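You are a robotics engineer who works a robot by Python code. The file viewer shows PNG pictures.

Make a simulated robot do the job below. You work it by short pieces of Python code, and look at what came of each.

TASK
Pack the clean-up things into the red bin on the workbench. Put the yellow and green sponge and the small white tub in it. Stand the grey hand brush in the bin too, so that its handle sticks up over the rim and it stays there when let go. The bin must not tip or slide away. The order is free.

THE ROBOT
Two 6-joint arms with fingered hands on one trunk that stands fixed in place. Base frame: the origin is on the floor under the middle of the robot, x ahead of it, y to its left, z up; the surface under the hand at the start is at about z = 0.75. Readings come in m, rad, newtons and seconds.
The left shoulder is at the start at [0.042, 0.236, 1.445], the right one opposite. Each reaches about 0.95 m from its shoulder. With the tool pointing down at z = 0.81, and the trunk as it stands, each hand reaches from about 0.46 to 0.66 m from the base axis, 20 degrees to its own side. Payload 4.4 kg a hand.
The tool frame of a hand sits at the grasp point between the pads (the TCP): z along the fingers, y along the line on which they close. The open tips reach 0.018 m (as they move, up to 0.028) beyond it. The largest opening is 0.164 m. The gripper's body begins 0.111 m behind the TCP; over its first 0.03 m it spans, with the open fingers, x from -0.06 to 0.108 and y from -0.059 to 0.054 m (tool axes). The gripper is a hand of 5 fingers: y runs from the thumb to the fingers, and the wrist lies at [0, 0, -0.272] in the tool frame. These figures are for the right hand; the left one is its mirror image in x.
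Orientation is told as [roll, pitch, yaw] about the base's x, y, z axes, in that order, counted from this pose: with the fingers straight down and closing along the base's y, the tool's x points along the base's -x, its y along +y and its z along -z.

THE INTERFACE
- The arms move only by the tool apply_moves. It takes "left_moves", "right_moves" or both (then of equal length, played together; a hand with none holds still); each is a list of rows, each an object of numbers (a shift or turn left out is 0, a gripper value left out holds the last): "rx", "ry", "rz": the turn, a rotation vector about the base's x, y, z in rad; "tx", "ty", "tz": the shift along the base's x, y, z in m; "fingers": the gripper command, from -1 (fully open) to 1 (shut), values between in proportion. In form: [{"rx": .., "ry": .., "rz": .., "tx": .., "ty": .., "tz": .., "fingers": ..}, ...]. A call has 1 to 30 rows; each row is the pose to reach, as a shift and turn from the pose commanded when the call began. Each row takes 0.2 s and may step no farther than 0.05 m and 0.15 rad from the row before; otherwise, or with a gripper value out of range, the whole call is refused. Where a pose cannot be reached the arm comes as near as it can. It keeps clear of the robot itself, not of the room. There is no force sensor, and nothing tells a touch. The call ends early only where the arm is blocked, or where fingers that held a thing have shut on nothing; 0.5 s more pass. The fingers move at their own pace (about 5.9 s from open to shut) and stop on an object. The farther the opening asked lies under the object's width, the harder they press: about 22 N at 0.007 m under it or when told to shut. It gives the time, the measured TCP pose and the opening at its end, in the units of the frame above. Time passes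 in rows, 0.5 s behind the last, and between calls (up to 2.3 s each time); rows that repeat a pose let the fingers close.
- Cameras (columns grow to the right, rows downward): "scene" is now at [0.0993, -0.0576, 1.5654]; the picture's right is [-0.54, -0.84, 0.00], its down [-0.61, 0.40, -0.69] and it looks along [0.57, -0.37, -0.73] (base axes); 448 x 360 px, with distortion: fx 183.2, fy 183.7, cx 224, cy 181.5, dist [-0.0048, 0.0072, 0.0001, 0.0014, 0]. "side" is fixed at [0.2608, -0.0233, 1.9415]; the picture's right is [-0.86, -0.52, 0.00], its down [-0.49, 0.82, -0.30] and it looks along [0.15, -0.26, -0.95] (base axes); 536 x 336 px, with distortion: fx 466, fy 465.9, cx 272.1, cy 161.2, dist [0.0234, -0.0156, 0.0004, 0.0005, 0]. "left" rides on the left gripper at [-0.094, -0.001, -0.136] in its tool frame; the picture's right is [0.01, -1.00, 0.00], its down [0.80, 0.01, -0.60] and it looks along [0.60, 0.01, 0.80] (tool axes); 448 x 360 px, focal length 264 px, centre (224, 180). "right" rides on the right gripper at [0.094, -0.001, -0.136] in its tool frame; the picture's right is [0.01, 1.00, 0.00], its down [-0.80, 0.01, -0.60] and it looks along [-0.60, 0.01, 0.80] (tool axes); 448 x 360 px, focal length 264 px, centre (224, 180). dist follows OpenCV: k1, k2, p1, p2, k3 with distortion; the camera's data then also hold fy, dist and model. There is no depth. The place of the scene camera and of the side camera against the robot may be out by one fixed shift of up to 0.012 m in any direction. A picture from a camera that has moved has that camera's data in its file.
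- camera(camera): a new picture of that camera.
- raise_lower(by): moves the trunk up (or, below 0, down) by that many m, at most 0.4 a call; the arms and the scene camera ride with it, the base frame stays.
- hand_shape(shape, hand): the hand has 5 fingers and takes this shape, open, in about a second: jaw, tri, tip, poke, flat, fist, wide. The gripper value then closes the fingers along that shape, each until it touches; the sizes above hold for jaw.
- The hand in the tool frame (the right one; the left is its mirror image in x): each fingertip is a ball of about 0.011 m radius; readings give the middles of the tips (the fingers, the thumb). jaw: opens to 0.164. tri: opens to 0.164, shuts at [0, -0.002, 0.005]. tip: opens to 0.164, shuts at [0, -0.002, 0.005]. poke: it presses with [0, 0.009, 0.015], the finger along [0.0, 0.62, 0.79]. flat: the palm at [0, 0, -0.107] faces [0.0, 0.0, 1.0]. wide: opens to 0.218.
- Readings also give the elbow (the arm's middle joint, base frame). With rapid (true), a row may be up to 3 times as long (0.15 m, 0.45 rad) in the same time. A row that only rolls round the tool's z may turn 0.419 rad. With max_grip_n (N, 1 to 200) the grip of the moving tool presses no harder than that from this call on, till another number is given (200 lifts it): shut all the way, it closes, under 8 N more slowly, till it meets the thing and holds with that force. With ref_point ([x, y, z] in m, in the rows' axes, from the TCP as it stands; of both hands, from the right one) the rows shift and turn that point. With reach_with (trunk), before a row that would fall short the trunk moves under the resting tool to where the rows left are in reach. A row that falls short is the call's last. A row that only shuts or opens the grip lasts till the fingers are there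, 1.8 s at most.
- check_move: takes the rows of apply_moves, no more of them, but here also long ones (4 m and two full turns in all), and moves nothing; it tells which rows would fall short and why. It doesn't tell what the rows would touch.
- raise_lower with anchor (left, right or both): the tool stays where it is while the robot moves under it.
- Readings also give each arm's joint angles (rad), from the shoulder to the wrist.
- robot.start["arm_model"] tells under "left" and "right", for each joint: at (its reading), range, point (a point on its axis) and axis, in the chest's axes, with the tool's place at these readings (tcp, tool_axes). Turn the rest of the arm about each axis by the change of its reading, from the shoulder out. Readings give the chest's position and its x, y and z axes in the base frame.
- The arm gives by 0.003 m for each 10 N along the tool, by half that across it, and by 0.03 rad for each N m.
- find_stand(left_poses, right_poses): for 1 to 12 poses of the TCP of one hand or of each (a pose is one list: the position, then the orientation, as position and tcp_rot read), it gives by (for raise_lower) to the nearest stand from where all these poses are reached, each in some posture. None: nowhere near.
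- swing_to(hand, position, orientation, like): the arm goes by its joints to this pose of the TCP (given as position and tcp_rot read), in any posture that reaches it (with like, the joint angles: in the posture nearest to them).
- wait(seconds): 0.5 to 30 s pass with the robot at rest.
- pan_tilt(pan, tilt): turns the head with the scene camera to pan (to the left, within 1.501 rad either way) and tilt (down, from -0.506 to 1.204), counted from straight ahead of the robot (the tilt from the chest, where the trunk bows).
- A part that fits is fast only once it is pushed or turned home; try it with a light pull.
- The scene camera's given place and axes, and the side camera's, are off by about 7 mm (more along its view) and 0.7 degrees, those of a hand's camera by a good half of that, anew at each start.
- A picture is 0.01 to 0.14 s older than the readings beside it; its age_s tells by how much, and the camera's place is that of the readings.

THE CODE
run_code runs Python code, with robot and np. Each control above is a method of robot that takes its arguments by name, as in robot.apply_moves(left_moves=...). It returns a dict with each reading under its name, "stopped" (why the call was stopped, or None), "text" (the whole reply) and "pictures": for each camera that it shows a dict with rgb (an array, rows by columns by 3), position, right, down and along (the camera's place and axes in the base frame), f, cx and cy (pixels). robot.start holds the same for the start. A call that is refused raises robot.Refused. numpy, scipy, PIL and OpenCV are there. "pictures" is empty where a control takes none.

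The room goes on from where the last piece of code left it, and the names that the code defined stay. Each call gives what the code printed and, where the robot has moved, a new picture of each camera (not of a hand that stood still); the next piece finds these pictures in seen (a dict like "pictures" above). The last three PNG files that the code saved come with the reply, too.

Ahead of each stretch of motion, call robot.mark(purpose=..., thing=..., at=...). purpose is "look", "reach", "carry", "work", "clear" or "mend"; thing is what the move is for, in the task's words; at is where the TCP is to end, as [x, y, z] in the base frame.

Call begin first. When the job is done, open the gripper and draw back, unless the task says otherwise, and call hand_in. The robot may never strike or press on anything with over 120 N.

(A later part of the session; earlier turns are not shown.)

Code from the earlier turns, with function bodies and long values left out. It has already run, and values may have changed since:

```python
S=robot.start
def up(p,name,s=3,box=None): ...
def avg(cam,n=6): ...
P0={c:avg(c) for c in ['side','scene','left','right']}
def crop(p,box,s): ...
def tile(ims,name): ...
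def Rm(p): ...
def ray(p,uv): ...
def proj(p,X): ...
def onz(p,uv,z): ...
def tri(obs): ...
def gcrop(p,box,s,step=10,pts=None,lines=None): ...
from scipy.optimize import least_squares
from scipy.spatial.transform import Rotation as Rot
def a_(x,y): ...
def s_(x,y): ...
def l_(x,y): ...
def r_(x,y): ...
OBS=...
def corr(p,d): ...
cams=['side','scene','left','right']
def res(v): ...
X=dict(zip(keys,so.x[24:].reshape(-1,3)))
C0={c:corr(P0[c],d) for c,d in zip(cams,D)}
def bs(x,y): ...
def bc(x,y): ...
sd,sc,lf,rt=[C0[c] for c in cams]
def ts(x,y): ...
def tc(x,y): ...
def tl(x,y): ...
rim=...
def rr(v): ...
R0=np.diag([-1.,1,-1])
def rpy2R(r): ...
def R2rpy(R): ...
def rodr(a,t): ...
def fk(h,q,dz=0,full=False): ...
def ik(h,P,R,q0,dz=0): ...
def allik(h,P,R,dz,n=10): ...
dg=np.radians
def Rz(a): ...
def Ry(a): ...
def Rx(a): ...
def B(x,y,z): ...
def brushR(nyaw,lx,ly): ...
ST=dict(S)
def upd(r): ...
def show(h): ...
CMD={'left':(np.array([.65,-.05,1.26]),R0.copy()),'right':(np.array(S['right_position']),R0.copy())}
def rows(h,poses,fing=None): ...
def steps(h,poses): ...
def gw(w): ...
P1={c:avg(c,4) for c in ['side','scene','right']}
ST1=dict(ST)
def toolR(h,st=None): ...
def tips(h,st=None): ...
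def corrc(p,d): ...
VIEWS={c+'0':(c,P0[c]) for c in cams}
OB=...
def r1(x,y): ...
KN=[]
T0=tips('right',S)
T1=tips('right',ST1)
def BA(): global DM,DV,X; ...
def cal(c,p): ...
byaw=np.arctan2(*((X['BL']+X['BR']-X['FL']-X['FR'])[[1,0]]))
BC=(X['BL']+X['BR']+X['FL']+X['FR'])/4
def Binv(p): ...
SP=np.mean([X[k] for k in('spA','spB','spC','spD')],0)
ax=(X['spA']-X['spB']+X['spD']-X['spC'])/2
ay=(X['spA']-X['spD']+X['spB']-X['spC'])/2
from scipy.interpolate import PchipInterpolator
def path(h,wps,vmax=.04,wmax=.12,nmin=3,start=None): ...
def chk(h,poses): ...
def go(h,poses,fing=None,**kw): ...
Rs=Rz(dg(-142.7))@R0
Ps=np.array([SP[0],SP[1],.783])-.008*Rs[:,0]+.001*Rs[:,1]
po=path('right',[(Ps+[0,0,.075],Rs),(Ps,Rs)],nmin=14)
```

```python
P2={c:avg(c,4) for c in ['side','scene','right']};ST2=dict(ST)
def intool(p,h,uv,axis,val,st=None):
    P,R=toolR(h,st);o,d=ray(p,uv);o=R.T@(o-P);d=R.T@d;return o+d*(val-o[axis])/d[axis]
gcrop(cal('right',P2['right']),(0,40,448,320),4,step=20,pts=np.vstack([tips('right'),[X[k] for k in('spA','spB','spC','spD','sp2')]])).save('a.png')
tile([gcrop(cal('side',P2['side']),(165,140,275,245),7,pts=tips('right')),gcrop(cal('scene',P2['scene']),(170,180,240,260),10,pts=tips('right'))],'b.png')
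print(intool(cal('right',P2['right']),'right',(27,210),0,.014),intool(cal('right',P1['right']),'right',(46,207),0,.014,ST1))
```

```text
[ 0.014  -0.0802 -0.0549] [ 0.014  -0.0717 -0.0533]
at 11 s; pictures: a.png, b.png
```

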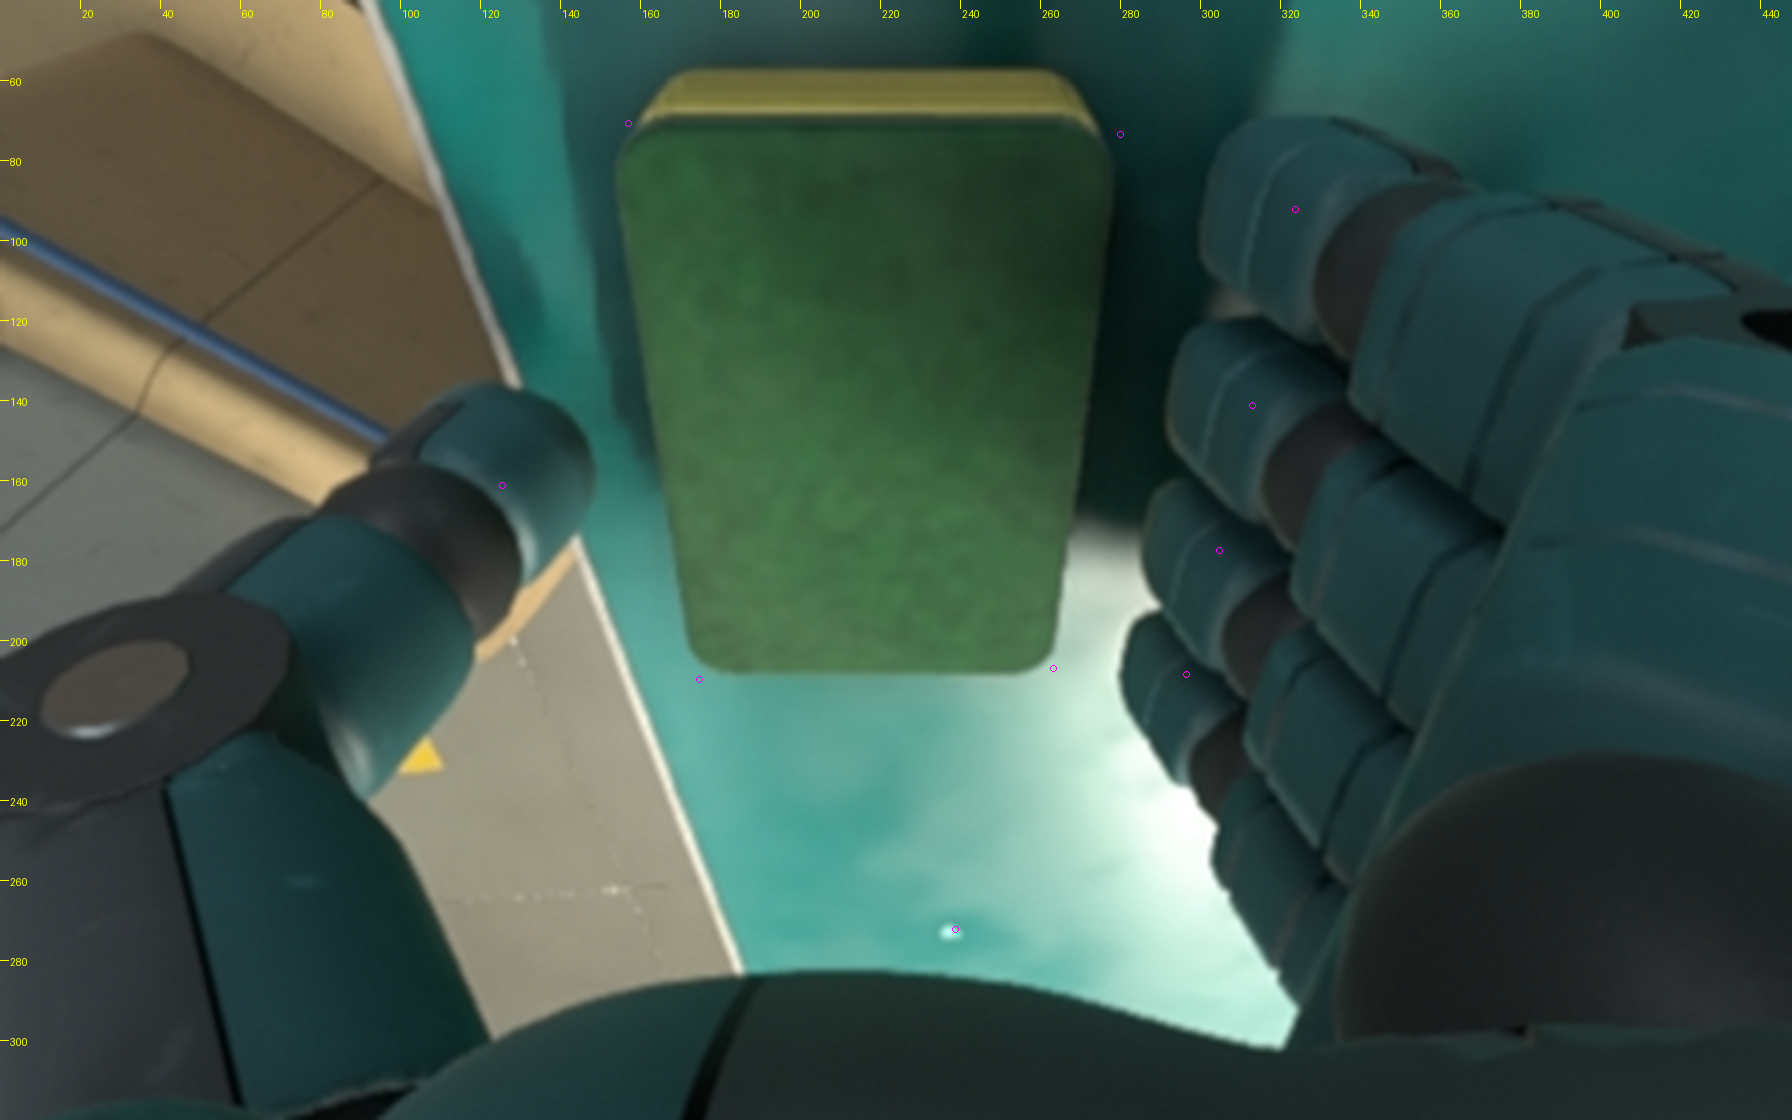

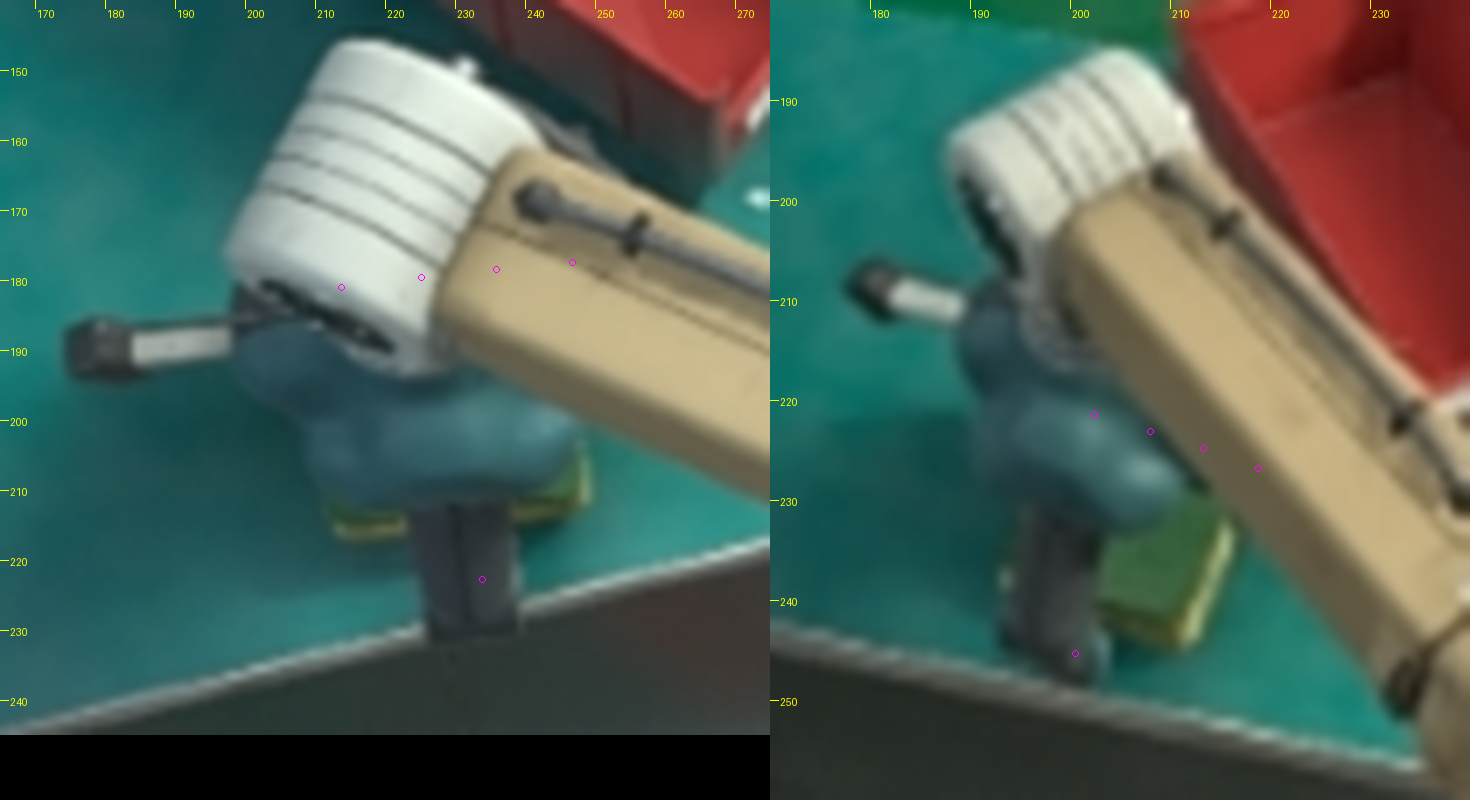

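```python
V={w:corrc(VIEWS[w][1],DM[VIEWS[w][0]]+DV[w]) for w in VIEWS}
def inbin(p,uv,axis,val):
    o,d=ray(p,uv);o=Binv(o);d=d@Rz(byaw);return o+d*(val-o[axis])/d[axis]
print('lip right end',Binv(tri([(V['right0'],r_(245,428)),(V['left0'],l_(1020,808)),(V['scene0'],s_(1475,500)),(V['right1'],r1(876,1030))])[0]))
for uv in[r_(430,432),r_(430,449)]:print('r0 lip',inbin(V['right0'],uv,2,.816))
for uv in[r1(760,932),r1(750,946)]:print('r1 lip',inbin(V['right1'],uv,2,.816))
print('floor corner FR',Binv(tri([(V['left0'],l_(962,735)),(V['right1'],r1(820,930))])[0]))
print('floor corner BR',Binv(tri([(V['side0'],a_(313,204)),(V['scene0'],s_(1262,268))])[0]),inbin(V['side0'],a_(313,204),2,.752))
print('floor corner BL',inbin(V['right0'],r_(408,953),2,.752))
print('back lip',inbin(V['right1'],r1(1400,212),2,.873),inbin(V['right1'],r1(1385,240),0,.103),inbin(V['right0'],r_(300,1094),0,.103),inbin(V['left0'],l_(1200,196),2,.871),inbin(V['side0'],a_(200,203),2,.871))
for dz in(-.06,-.09,-.12):
  for th in(22,25,28):
    print(dz,th,*ik('right',B(-.055,0,.789)-[.008,-.002,-.004],Rz(byaw)@Ry(dg(th))@Rz(dg(-90))@R0,[.6,.4,0,.8,.4,-1.7,.1],dz))
  print(' tub up',*ik('right',B(0,-.012,.935)-[.008,-.002,-.004],Rz(byaw)@Rz(dg(-90))@R0,[.6,.4,0,.8,.4,-1.7,.1],dz))
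```

```text
lip right end [-0.1142 -0.0598  0.8179]
r0 lip [-0.1191 -0.0026  0.816 ]
r0 lip [-0.1141 -0.0012  0.816 ]
r1 lip [-0.1131 -0.0066  0.816 ]
r1 lip [-0.1184 -0.0076  0.816 ]
floor corner FR [-0.1099 -0.0653  0.7546]
floor corner BR [ 0.1085 -0.0668  0.7584] [ 0.1109 -0.069   0.752 ]
floor corner BL [0.1135 0.0691 0.752 ]
back lip [0.1035 0.0439 0.873 ] [0.103  0.0361 0.8643] [ 0.103  -0.0003  0.8662] [0.1073 0.0172 0.871 ] [0.1059 0.0006 0.871 ]
-0.06 22 [ 0.7355  0.3871  0.      0.5682  0.3498 -1.7228 -0.064 ] 1.370330293709678e-12
-0.06 25 [ 0.9217  0.3817  0.      0.176   0.3223 -1.5791 -0.1333] 0.00039643908284209647
-0.06 28 [ 0.9233  0.3787  0.      0.176   0.3142 -1.6085 -0.1303] 0.010796666514613706
 tub up [ 0.5438  0.5517  0.      1.3592  0.5461 -1.9088  0.138 ] 3.1259765426660965e-09
-0.09 22 [ 0.6912  0.4058  0.      0.7393  0.3719 -1.846  -0.0298] 1.824588930815229e-11
-0.09 25 [ 0.7722  0.4     0.      0.5708  0.3508 -1.8162 -0.0631] 1.8942535991744535e-11
-0.09 28 [ 0.9581  0.3935  0.      0.176   0.3143 -1.6695 -0.134 ] 0.00032369450839576594
 tub up [ 0.569   0.5801  0.      1.3999  0.5823 -1.9701  0.1644] 4.709114088910407e-16
-0.12 22 [ 0.6712  0.4256  0.      0.8613  0.3968 -1.9452 -0.0013] 4.665690784832307e-09
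-0.12 25 [ 0.7342  0.4189  0.      0.73    0.3755 -1.9342 -0.0303] 1.0081464527098282e-10
-0.12 28 [ 0.8156  0.4122  0.      0.557   0.3493 -1.9005 -0.0661] 4.5296668702084505e-10
 tub up [ 0.5917  0.6149  0.      1.4301  0.6313 -2.0071  0.1889] 0.00565579835041182
at 11 s; pictures: none, as the robot has not moved
```

```python
Ps2=Ps.copy();Ps2[2]=.7725
po=path('right',[(Ps2,Rs)],nmin=3);po.append(po[-1])
go('right',po,[gw(.084),gw(.078),gw(.073),gw(.052)],max_grip_n=10)
```

```text
t 13.7 stopped None right [0.4786, -0.189, 0.7711] [  -0.1   -0.1 -142.7] w 0.0516 q [0.283, -0.047, 0.0, 1.262, -0.035, -1.524, 1.016] chest [0.0094, -0.0011, 1.423]
  tips [[0.0424, 0.0377, 0.0058], [0.0143, 0.0381, 0.0063], [-0.0137, 0.0383, 0.006], [-0.0428, 0.0381, 0.0063], [0.0001, -0.0379, 0.0013]]
at 14 s; pictures: scene, right, side
```

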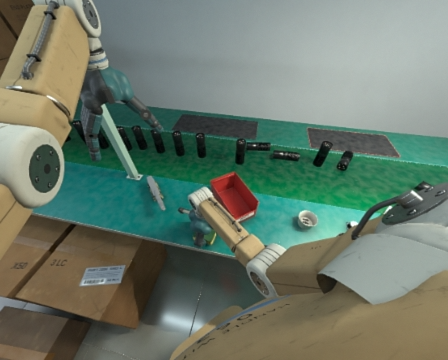

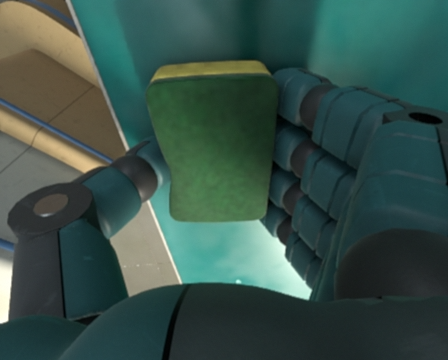

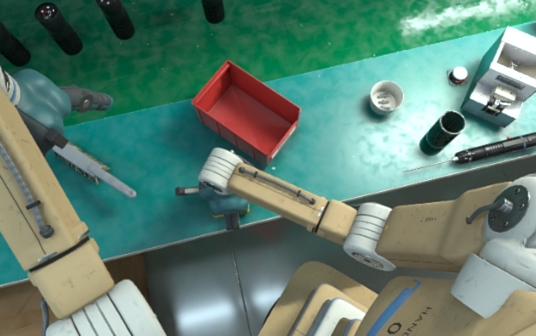

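```python
def RB(th,psi=0): return Rz(byaw+dg(psi))@Ry(dg(th))@Rz(dg(-90))@R0
robot.mark(purpose='carry',thing='yellow and green sponge',at=B(-.058,0,.789).tolist())
po=path('right',[(Ps2+[0,0,.10],Rs),(Ps2+[.003,-.03,.148],Rz(dg(-134))@R0),(B(-.06,.07,.925),RB(8,-12)),(B(-.05,.004,.917),RB(18)),(B(-.048,0,.885),RB(25))],vmax=.032)
if chk('right',po): go('right',po)
```

```text
15 (np.float64(0.03330257147537928), 0.127257345471303)
every row is in reach
right fingertips at the last pose, as now bent (base frame): [[0.548, -0.353, 0.864], [0.546, -0.382, 0.863], [0.543, -0.409, 0.863], [0.541, -0.438, 0.863], [0.478, -0.39, 0.899]]
t 17.2 stopped None right [0.5163, -0.3961, 0.8841] [-25.3  -0.1 -95.1] w 0.0522 q [0.834, 0.405, 0.0, 0.466, 0.342, -1.775, -0.084] chest [0.0129, -0.0043, 1.4222]
  tips [[0.0424, 0.0368, 0.0069], [0.0139, 0.0374, 0.0065], [-0.0142, 0.0372, 0.0069], [-0.0436, 0.0368, 0.0071], [0.0001, -0.0408, 0.0041]]
at 17 s; pictures: scene, right, side
```

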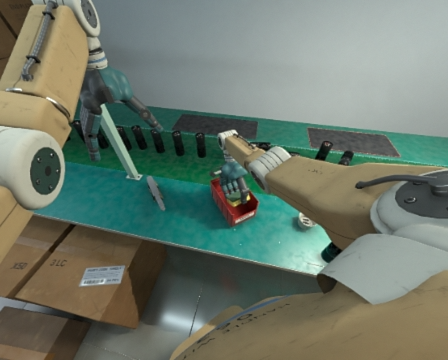

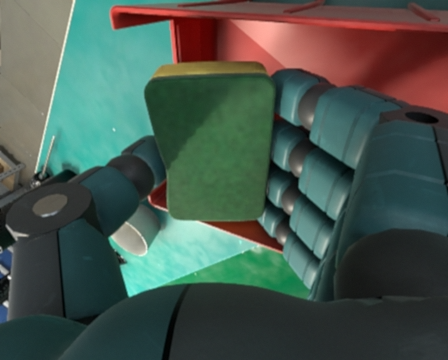

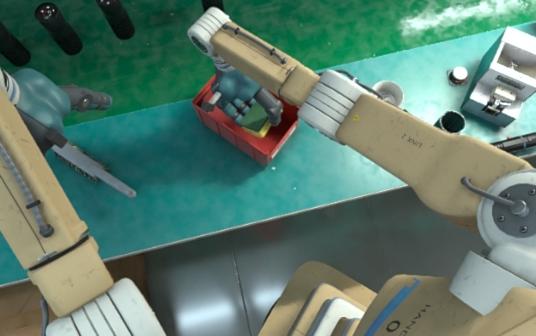

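```python
def binlines():
    t=[B(x,y,.873) for x,y in[(-.117,.075),(.117,.075),(.117,-.075),(-.117,-.075)]]
    f=[B(x,y,.752) for x,y in[(-.111,.069),(.111,.069),(.111,-.069),(-.111,-.069),(-.111,.069)]]
    return [np.array(t),np.array(f),np.array([B(-.1135,.07,.817),B(-.1135,-.07,.817)]),np.array([B(.104,.072,.868),B(.104,-.072,.868)])]
P3={c:avg(c,3) for c in ['side','scene','right']};ST3=dict(ST)
gcrop(cal('right',P3['right']),(0,0,448,300),4,step=20,lines=binlines()).save('a.png')
print(Binv(tips('right')),Binv(ST['right_position']))
```

```text
[[-0.0137  0.0393  0.8621]
 [-0.0131  0.0108  0.8622]
 [-0.0135 -0.0173  0.862 ]
 [-0.014  -0.0467  0.862 ]
 [-0.0828 -0.0029  0.8978]] [-0.0441 -0.003   0.8841]
at 17 s; pictures: a.png
```

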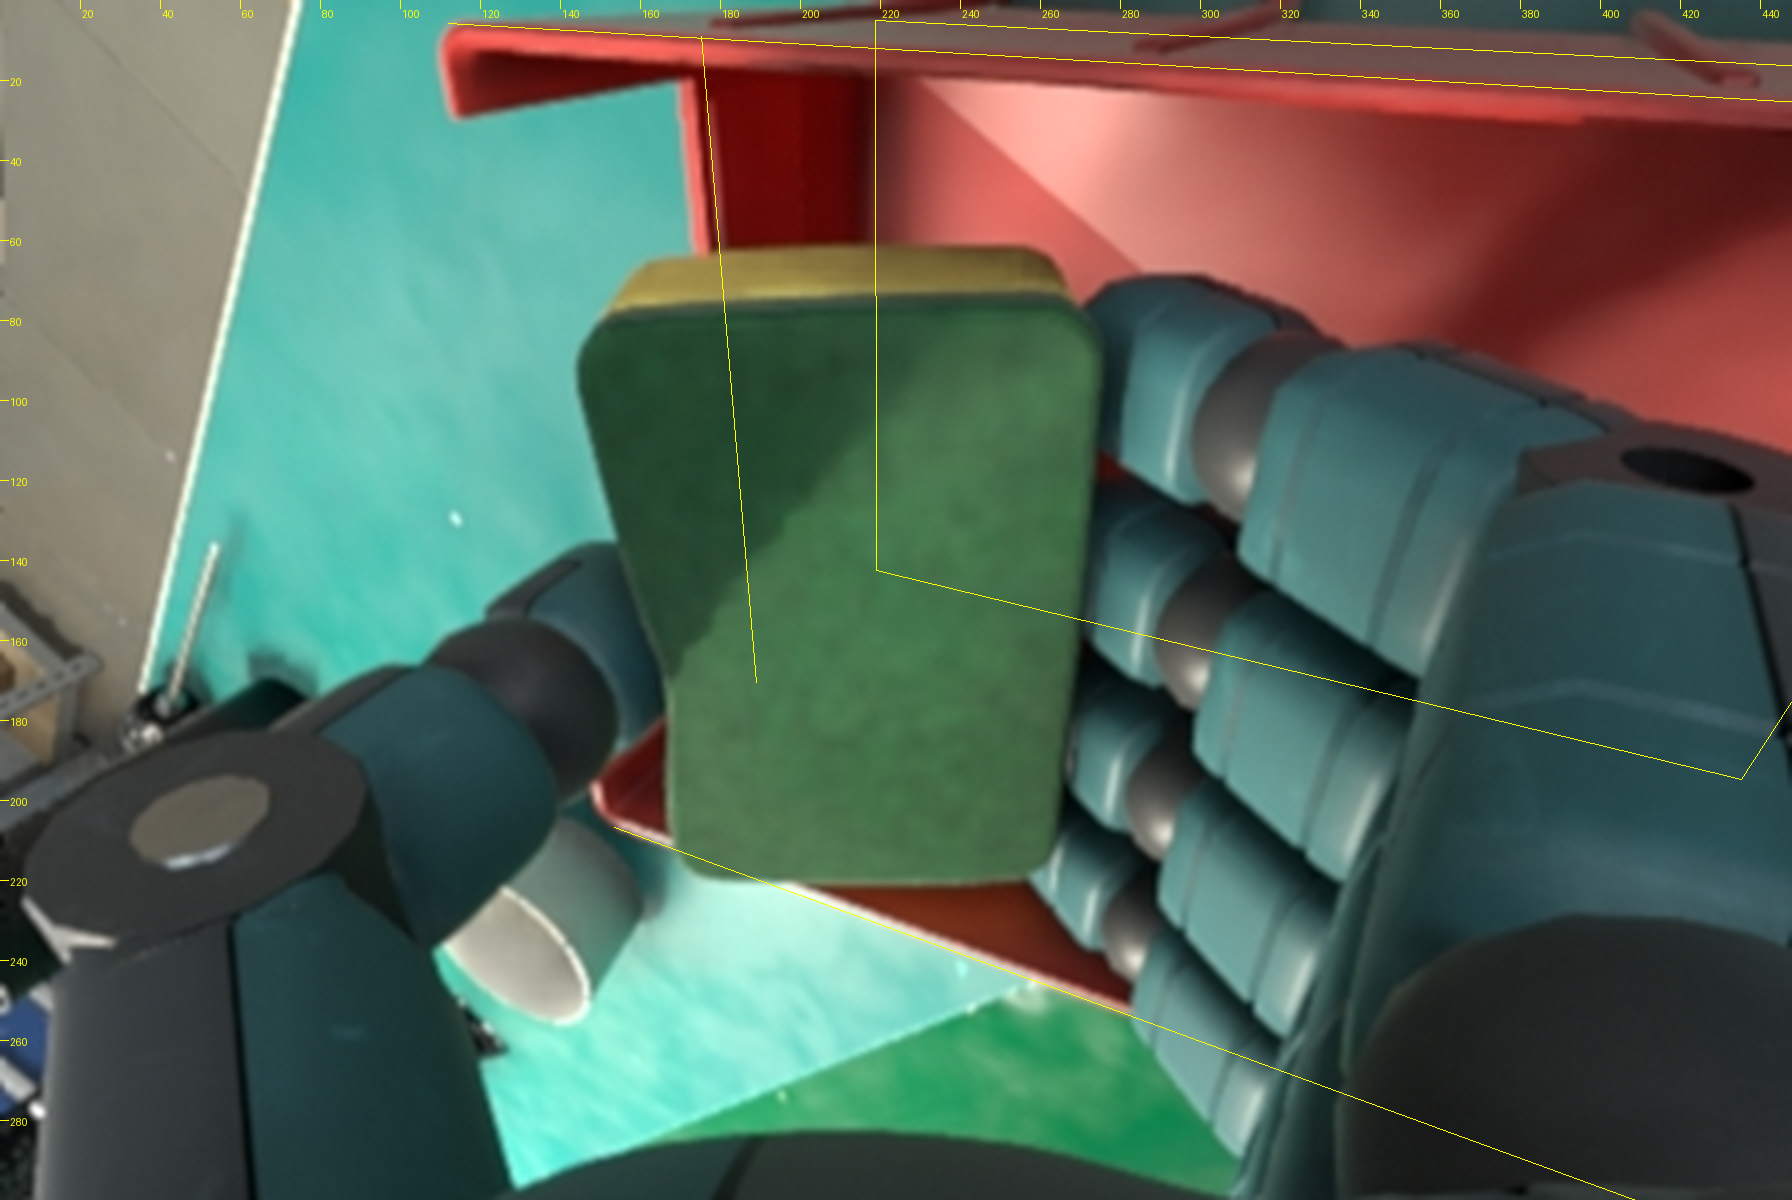

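```python
def rl(by,**kw):
    z0=ST['chest position'][2];r=upd(robot.raise_lower(by=by,**kw));an=kw.get('anchor')
    for h in CMD:
        if an not in(h,'both'):CMD[h]=(CMD[h][0]+[0,0,by],CMD[h][1])
    print('trunk',ST['chest position'][2]-z0,r['stopped'])
def sync(h): CMD[h]=toolR(h)
rl(-.085);show('right');print(Binv(ST['right_position']),ST['left_position'])
sync('right')
po=path('right',[(B(-.058,-.001,.7885),RB(25))],nmin=4)
if abs(ST['right_position'][2]-.799)<.008 and chk('right',po): go('right',po);print(Binv(tips('right')))
```

```text
trunk -0.0835999999999999 None
t 18.9 stopped None right [0.516, -0.3939, 0.7991] [-25.1  -0.1 -95.2] w 0.0522 q [0.824, 0.403, 0.0, 0.496, 0.342, -1.785, -0.073] chest [0.0112, -0.0048, 1.3386]
  tips [[0.0424, 0.0368, 0.0069], [0.0139, 0.0374, 0.0065], [-0.0142, 0.0372, 0.0069], [-0.0436, 0.0368, 0.0071], [0.0001, -0.0408, 0.0041]]
[-0.0446 -0.0009  0.7991] [0.6502, -0.0503, 1.1776]
4 (np.float64(0.006735511033890367), 0.001686329914251426)
every row is in reach
right fingertips at the last pose, as now bent (base frame): [[0.533, -0.351, 0.768], [0.531, -0.38, 0.767], [0.529, -0.408, 0.767], [0.526, -0.437, 0.767], [0.461, -0.388, 0.803]]
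t 20.2 stopped None right [0.5003, -0.3923, 0.7888] [-25.1  -0.1 -95.2] w 0.0522 q [0.74, 0.4, 0.0, 0.63, 0.354, -1.829, -0.049] chest [0.0116, -0.0045, 1.3386]
  tips [[0.0424, 0.0368, 0.0069], [0.0139, 0.0374, 0.0065], [-0.0142, 0.0372, 0.0069], [-0.0436, 0.0368, 0.0071], [0.0001, -0.0408, 0.0041]]
[[-0.0299  0.0416  0.7669]
 [-0.0292  0.0131  0.767 ]
 [-0.0297 -0.015   0.7668]
 [-0.0302 -0.0444  0.7668]
 [-0.0991 -0.0004  0.8024]]
at 20 s; pictures: scene, right, left, side
```

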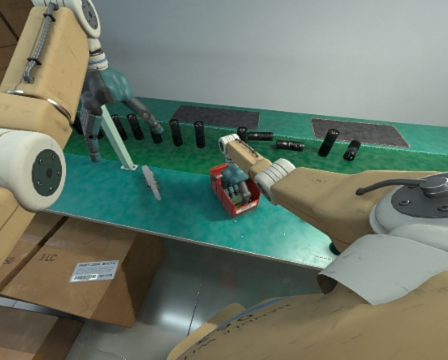

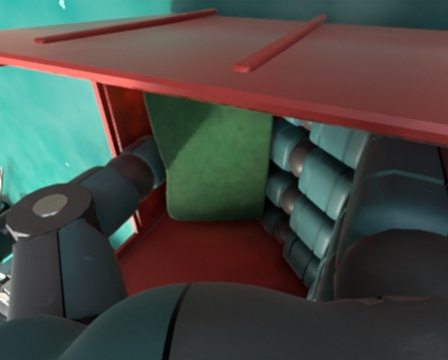

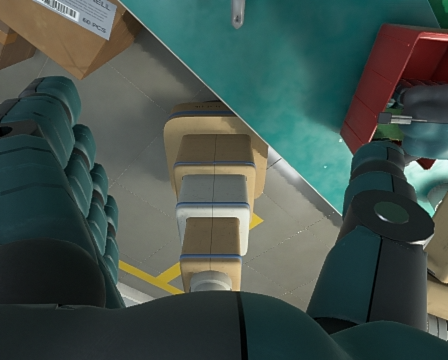

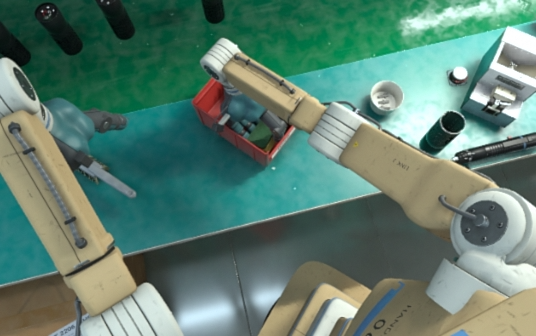

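```python
robot.mark(purpose='clear',thing='yellow and green sponge',at=B(-.04,0,.92).tolist())
p0,r0=CMD['right'];ex=Rz(byaw)[:,0];ey=Rz(byaw)[:,1];ez=np.array([0,0,1.])
ss=[.25,.45,.65,.85,1]
po=[(p0+s*(.012*ex+.006*ez),r0) for s in ss]
go('right',po,[gw(.052+.025*s) for s in(.2,.4,.6,.8,1)]);print(Binv(tips('right')))
P4={c:avg(c,3) for c in ['side','scene','right']}
tile([gcrop(cal('right',P4['right']),(60,40,380,300),3,step=20,lines=binlines()[1:3]),gcrop(cal('side',P4['side']),(180,50,310,180),6,lines=binlines()[:1])],'a.png')
```

```text
t 21.8 stopped None right [0.5137, -0.3932, 0.7936] [-25.1  -0.1 -95.1] w 0.0759 q [0.819, 0.401, 0.0, 0.496, 0.344, -1.777, -0.075] chest [0.0115, -0.0045, 1.3386]
  tips [[0.0417, 0.0495, 0.0067], [0.0144, 0.0494, 0.0068], [-0.0134, 0.0491, 0.0066], [-0.0432, 0.0494, 0.0077], [0.0011, -0.0513, 0.0027]]
[[-0.0049  0.0412  0.7665]
 [-0.0051  0.0139  0.7665]
 [-0.0053 -0.0139  0.7668]
 [-0.0056 -0.0437  0.7657]
 [-0.0946  0.0008  0.8129]]
at 22 s; pictures: scene, right, side, a.png
```

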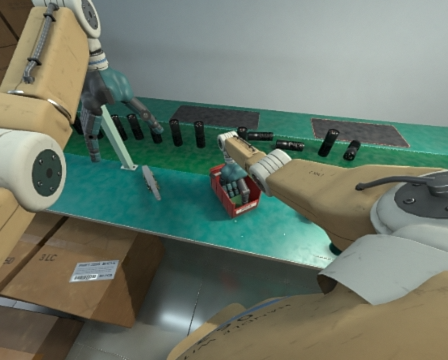

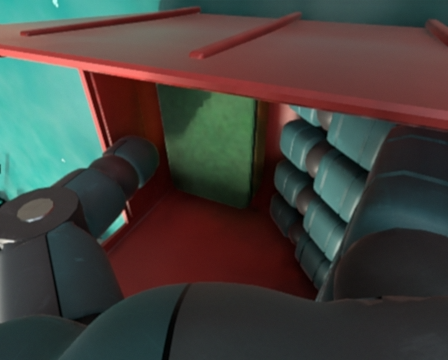

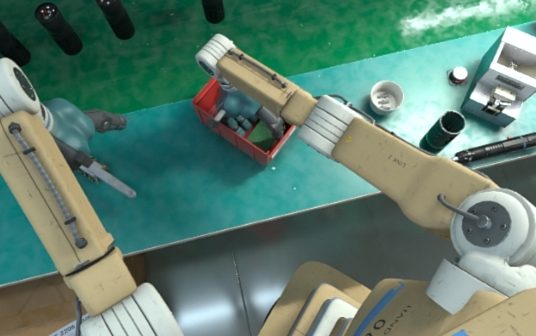

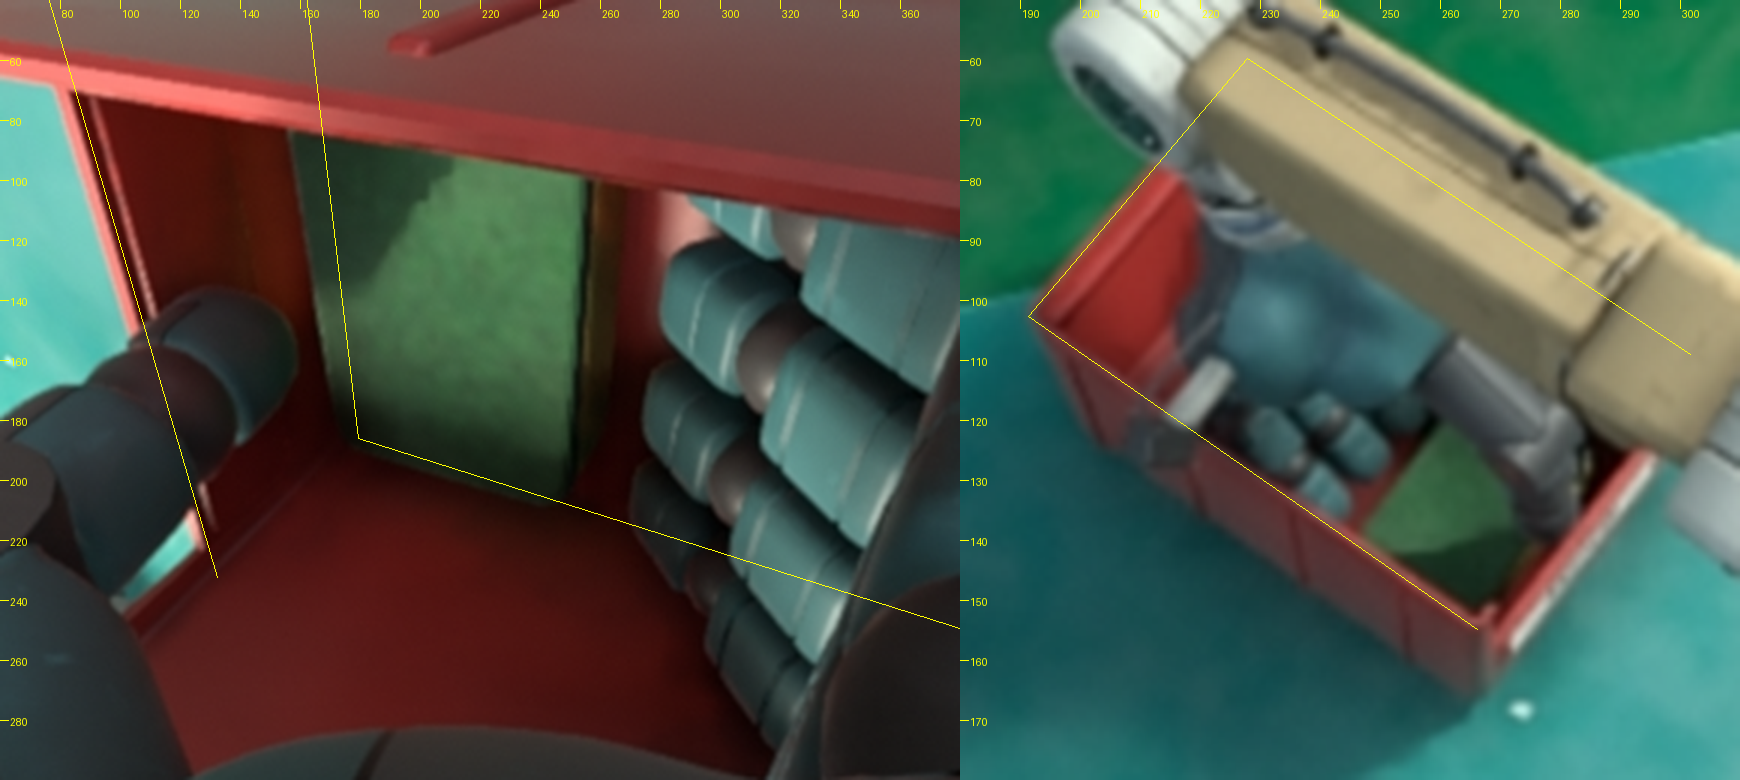

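```python
c=cal('right',P4['right'])
for xy in[(290,135),(335,420),(587,185),(570,470),(460,486)]:print(inbin(c,(60+xy[0]/3,40+xy[1]/3),2,.783))
print('bottom back',inbin(c,(60+628/3,40+200/3),2,.752),inbin(c,(60+603/3,40+440/3),2,.752))
m={id(sd):V['side0'],id(sc):V['scene0'],id(lf):V['left0']}
c3=cal('right',P3['right'])
rim2=[(m[id(p)],uv) for p,uv in rim]+[(c3,(x/4,y/4)) for x,y in[(500,886),(560,935),(590,995),(560,1024),(490,995),(445,945)]]
def rr(v): return [np.linalg.norm(onz(p,uv,v[2])[:2]-v[:2])-v[3] for p,uv in rim2]
t=least_squares(rr,[.27,-.64,.8,.04]);print(t.x,np.round(t.fun,4))
print('cup',onz(V['side0'],(1295/3,430/3),.749))
DZ=-.085
q=ST['right_joint angles']
for P,R in[(B(-.045,0,.85),RB(15)),(B(-.04,0,.91),RB(3)),(B(-.05,-.08,.925),RB(0)),([.33,-.61,.92],Rz(dg(-140))@R0),([.271,-.644,.795],Rz(dg(-140))@R0),([.271,-.644,.795],Rz(dg(-95))@R0),(B(-.02,-.10,.94),RB(0)),(B(0,-.012,.935),RB(0))]:
    q,e=ik('right',np.array(P)-[.006,-.002,-.004],R,q,DZ);print(P,q,round(e,4))
```

```text
[-0.0964  0.0383  0.783 ]
[-0.0948 -0.0349  0.783 ]
[-0.0317  0.0385  0.783 ]
[-0.0299 -0.0281  0.783 ]
[-0.0584 -0.044   0.783 ]
bottom back [-0.0319  0.0248  0.752 ] [-0.0309 -0.0419  0.752 ]
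[ 0.2724 -0.6451  0.7989  0.045 ] [-0.0002  0.0015  0.001  -0.0003 -0.0009  0.0032  0.     -0.0007  0.0018  0.0016  0.0001 -0.0016  0.0004  0.0005  0.0001  0.0009 -0.0011  0.0004 -0.0028
  0.0009 -0.0001 -0.0023 -0.0025  0.0009 -0.0009]
cup [ 0.1045 -0.6078  0.749 ]
[ 0.5157 -0.393   0.85  ] [ 0.5958  0.457   0.      1.0966  0.4488 -1.9732  0.0599] 0.0
[ 0.5207 -0.3934  0.91  ] [ 0.4817  0.5414  0.      1.4799  0.5661 -2.003   0.191 ] 0.0
[ 0.5038 -0.4723  0.925 ] [ 0.4012  0.7501  0.      1.4972  0.7553 -1.8991  0.1574] 0.0
[0.33, -0.61, 0.92] [-0.2411  1.3815  0.      1.6802  1.3659 -1.3607  0.9103] 0.0
[0.271, -0.644, 0.795] [-0.3075  1.1236  0.      1.4816  1.1638 -1.2401  0.6937] 0.0
[0.271, -0.644, 0.795] [-0.3075  1.1236  0.      1.4816  1.1638 -1.2401 -0.0917] 0.0
[ 0.5319 -0.4948  0.94  ] [ 0.4998  0.7635  0.      1.3493  0.7377 -1.886   0.08  ] 0.0
[ 0.5595 -0.4089  0.935 ] [ 0.5701  0.5735  0.      1.3845  0.5728 -1.9575  0.1568] 0.0
at 22 s; pictures: none, as the robot has not moved
```

```python
p0,r0=CMD['right'];p1=B(-.063,-.001,.79)
robot.mark(purpose='work',thing='yellow and green sponge',at=p1.tolist())
ss=[.05,.2,.38,.56,.74,.9,1]
go('right',[(p0+s*(p1-p0),r0) for s in ss],[gw(max(.043,.076-.0056*(i+1))) for i in range(7)]);print(Binv(tips('right')))
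P4={c:avg(c,3) for c in ['side','scene','right']}
tile([gcrop(cal('right',P4['right']),(60,40,380,300),3,step=20,lines=binlines()[1:3]+[np.array([B(x,y,.783) for x,y in[(-.112,.05),(-.112,-.044),(-.049,-.044),(-.049,.05)]])]),gcrop(cal('side',P4['side']),(180,50,310,180),6,lines=binlines()[:1])],'a.png')
```

```text
t 24.4 stopped None right [0.4957, -0.3912, 0.7911] [-25.1  -0.1 -95.2] w 0.0428 q [0.705, 0.4, 0.0, 0.702, 0.363, -1.864, -0.033] chest [0.0117, -0.0047, 1.3386]
  tips [[0.0434, 0.0328, 0.0072], [0.0142, 0.0319, 0.0068], [-0.0136, 0.033, 0.0069], [-0.0426, 0.033, 0.0063], [0.0, -0.0364, 0.0034]]
[[-0.0383  0.0433  0.7706]
 [-0.039   0.0141  0.7714]
 [-0.0382 -0.0137  0.7709]
 [-0.038  -0.0427  0.7715]
 [-0.0995  0.0002  0.8035]]
at 24 s; pictures: scene, right, side, a.png
```

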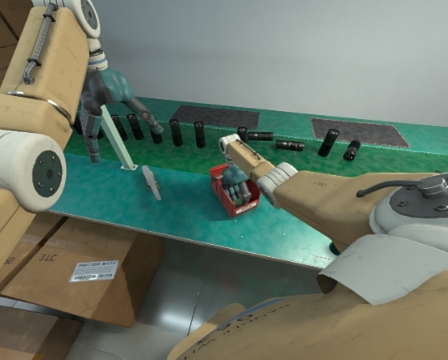

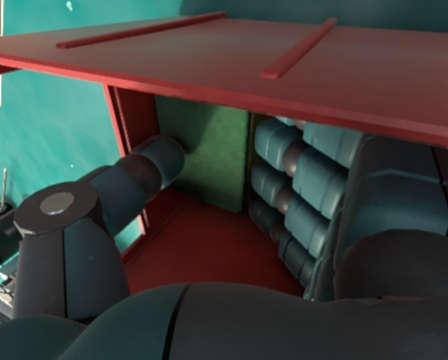

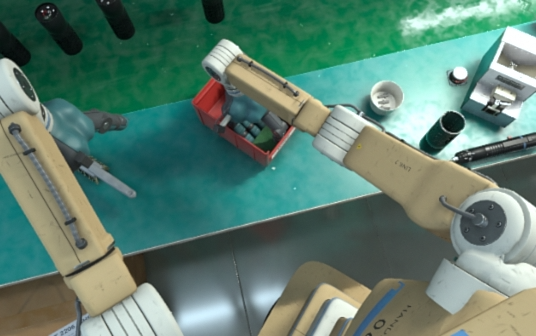

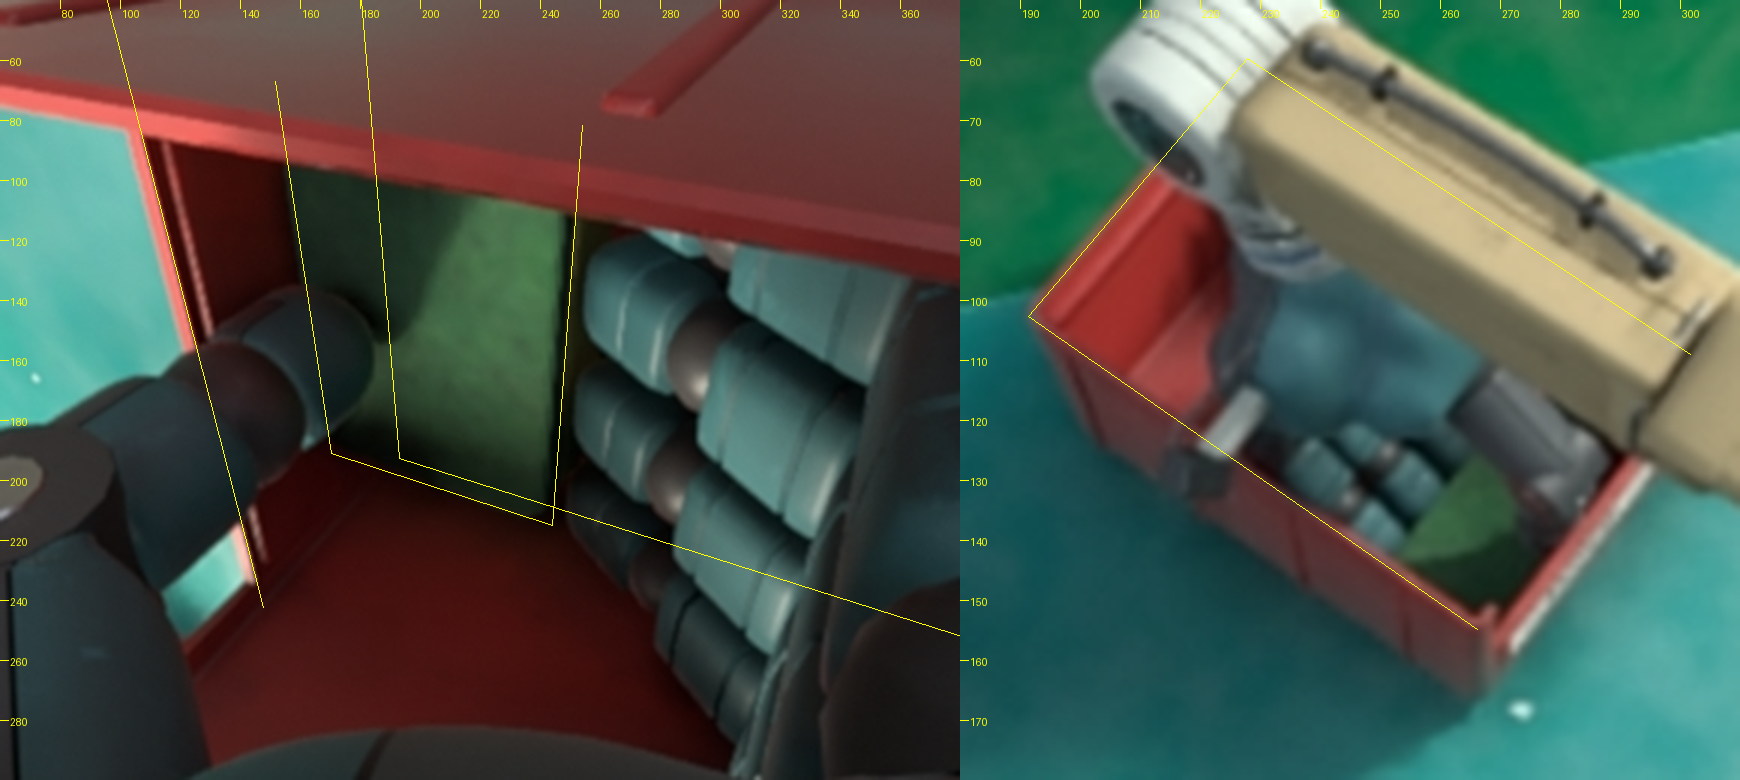

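```python
TUB=np.array([.2724,-.6451,.749])
robot.mark(purpose='reach',thing='small white tub',at=[.272,-.645,.795])
po=path('right',[(B(-.05,0,.82),RB(20)),(B(-.04,0,.86),RB(11)),(B(-.035,-.003,.905),RB(1)),(B(-.05,-.06,.925),RB(0)),([.33,-.60,.915],RB(0)),([TUB[0]+.004,TUB[1],.855],RB(0))],vmax=.035,wmax=.09)
if chk('right',po): go('right',po,[None]*4+[gw(.11)]*(len(po)-4))
P5={c:avg(c,3) for c in ['side','scene','right']};ST5=dict(ST)
def circ(c,r,z): a=np.linspace(0,2*np.pi,50);return np.c_[c[0]+r*np.cos(a),c[1]+r*np.sin(a),np.full(50,z)]
gcrop(cal('right',P5['right']),(100,0,360,220),5,step=20,lines=[circ(TUB,.045,.799),circ(TUB,.036,.749)]).save('a.png')
tile([gcrop(cal('side',P5['side']),(180,50,310,180),6,lines=binlines()),gcrop(cal('scene',P5['scene']),(195,150,275,230),10,lines=binlines())],'b.png')
```

```text
18 (np.float64(0.04059313477600555), 0.10602587413672071)
every row is in reach
right fingertips at the last pose, as now bent (base frame): [[0.31, -0.604, 0.849], [0.307, -0.633, 0.849], [0.305, -0.661, 0.849], [0.303, -0.689, 0.849], [0.237, -0.641, 0.853]]
t 28.5 stopped None right [0.2728, -0.6438, 0.8551] [ -0.1   0.2 -94.7] w 0.1107 q [-0.4, 1.328, 0.0, 1.609, 1.337, -1.19, 0.0] chest [0.0083, -0.0065, 1.3391]
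  tips [[0.0422, 0.0659, 0.007], [0.0138, 0.0662, 0.0072], [-0.0143, 0.0661, 0.0065], [-0.0429, 0.066, 0.0067], [0.0004, -0.0696, 0.0041]]
at 28 s; pictures: scene, right, side, a.png, b.png
```

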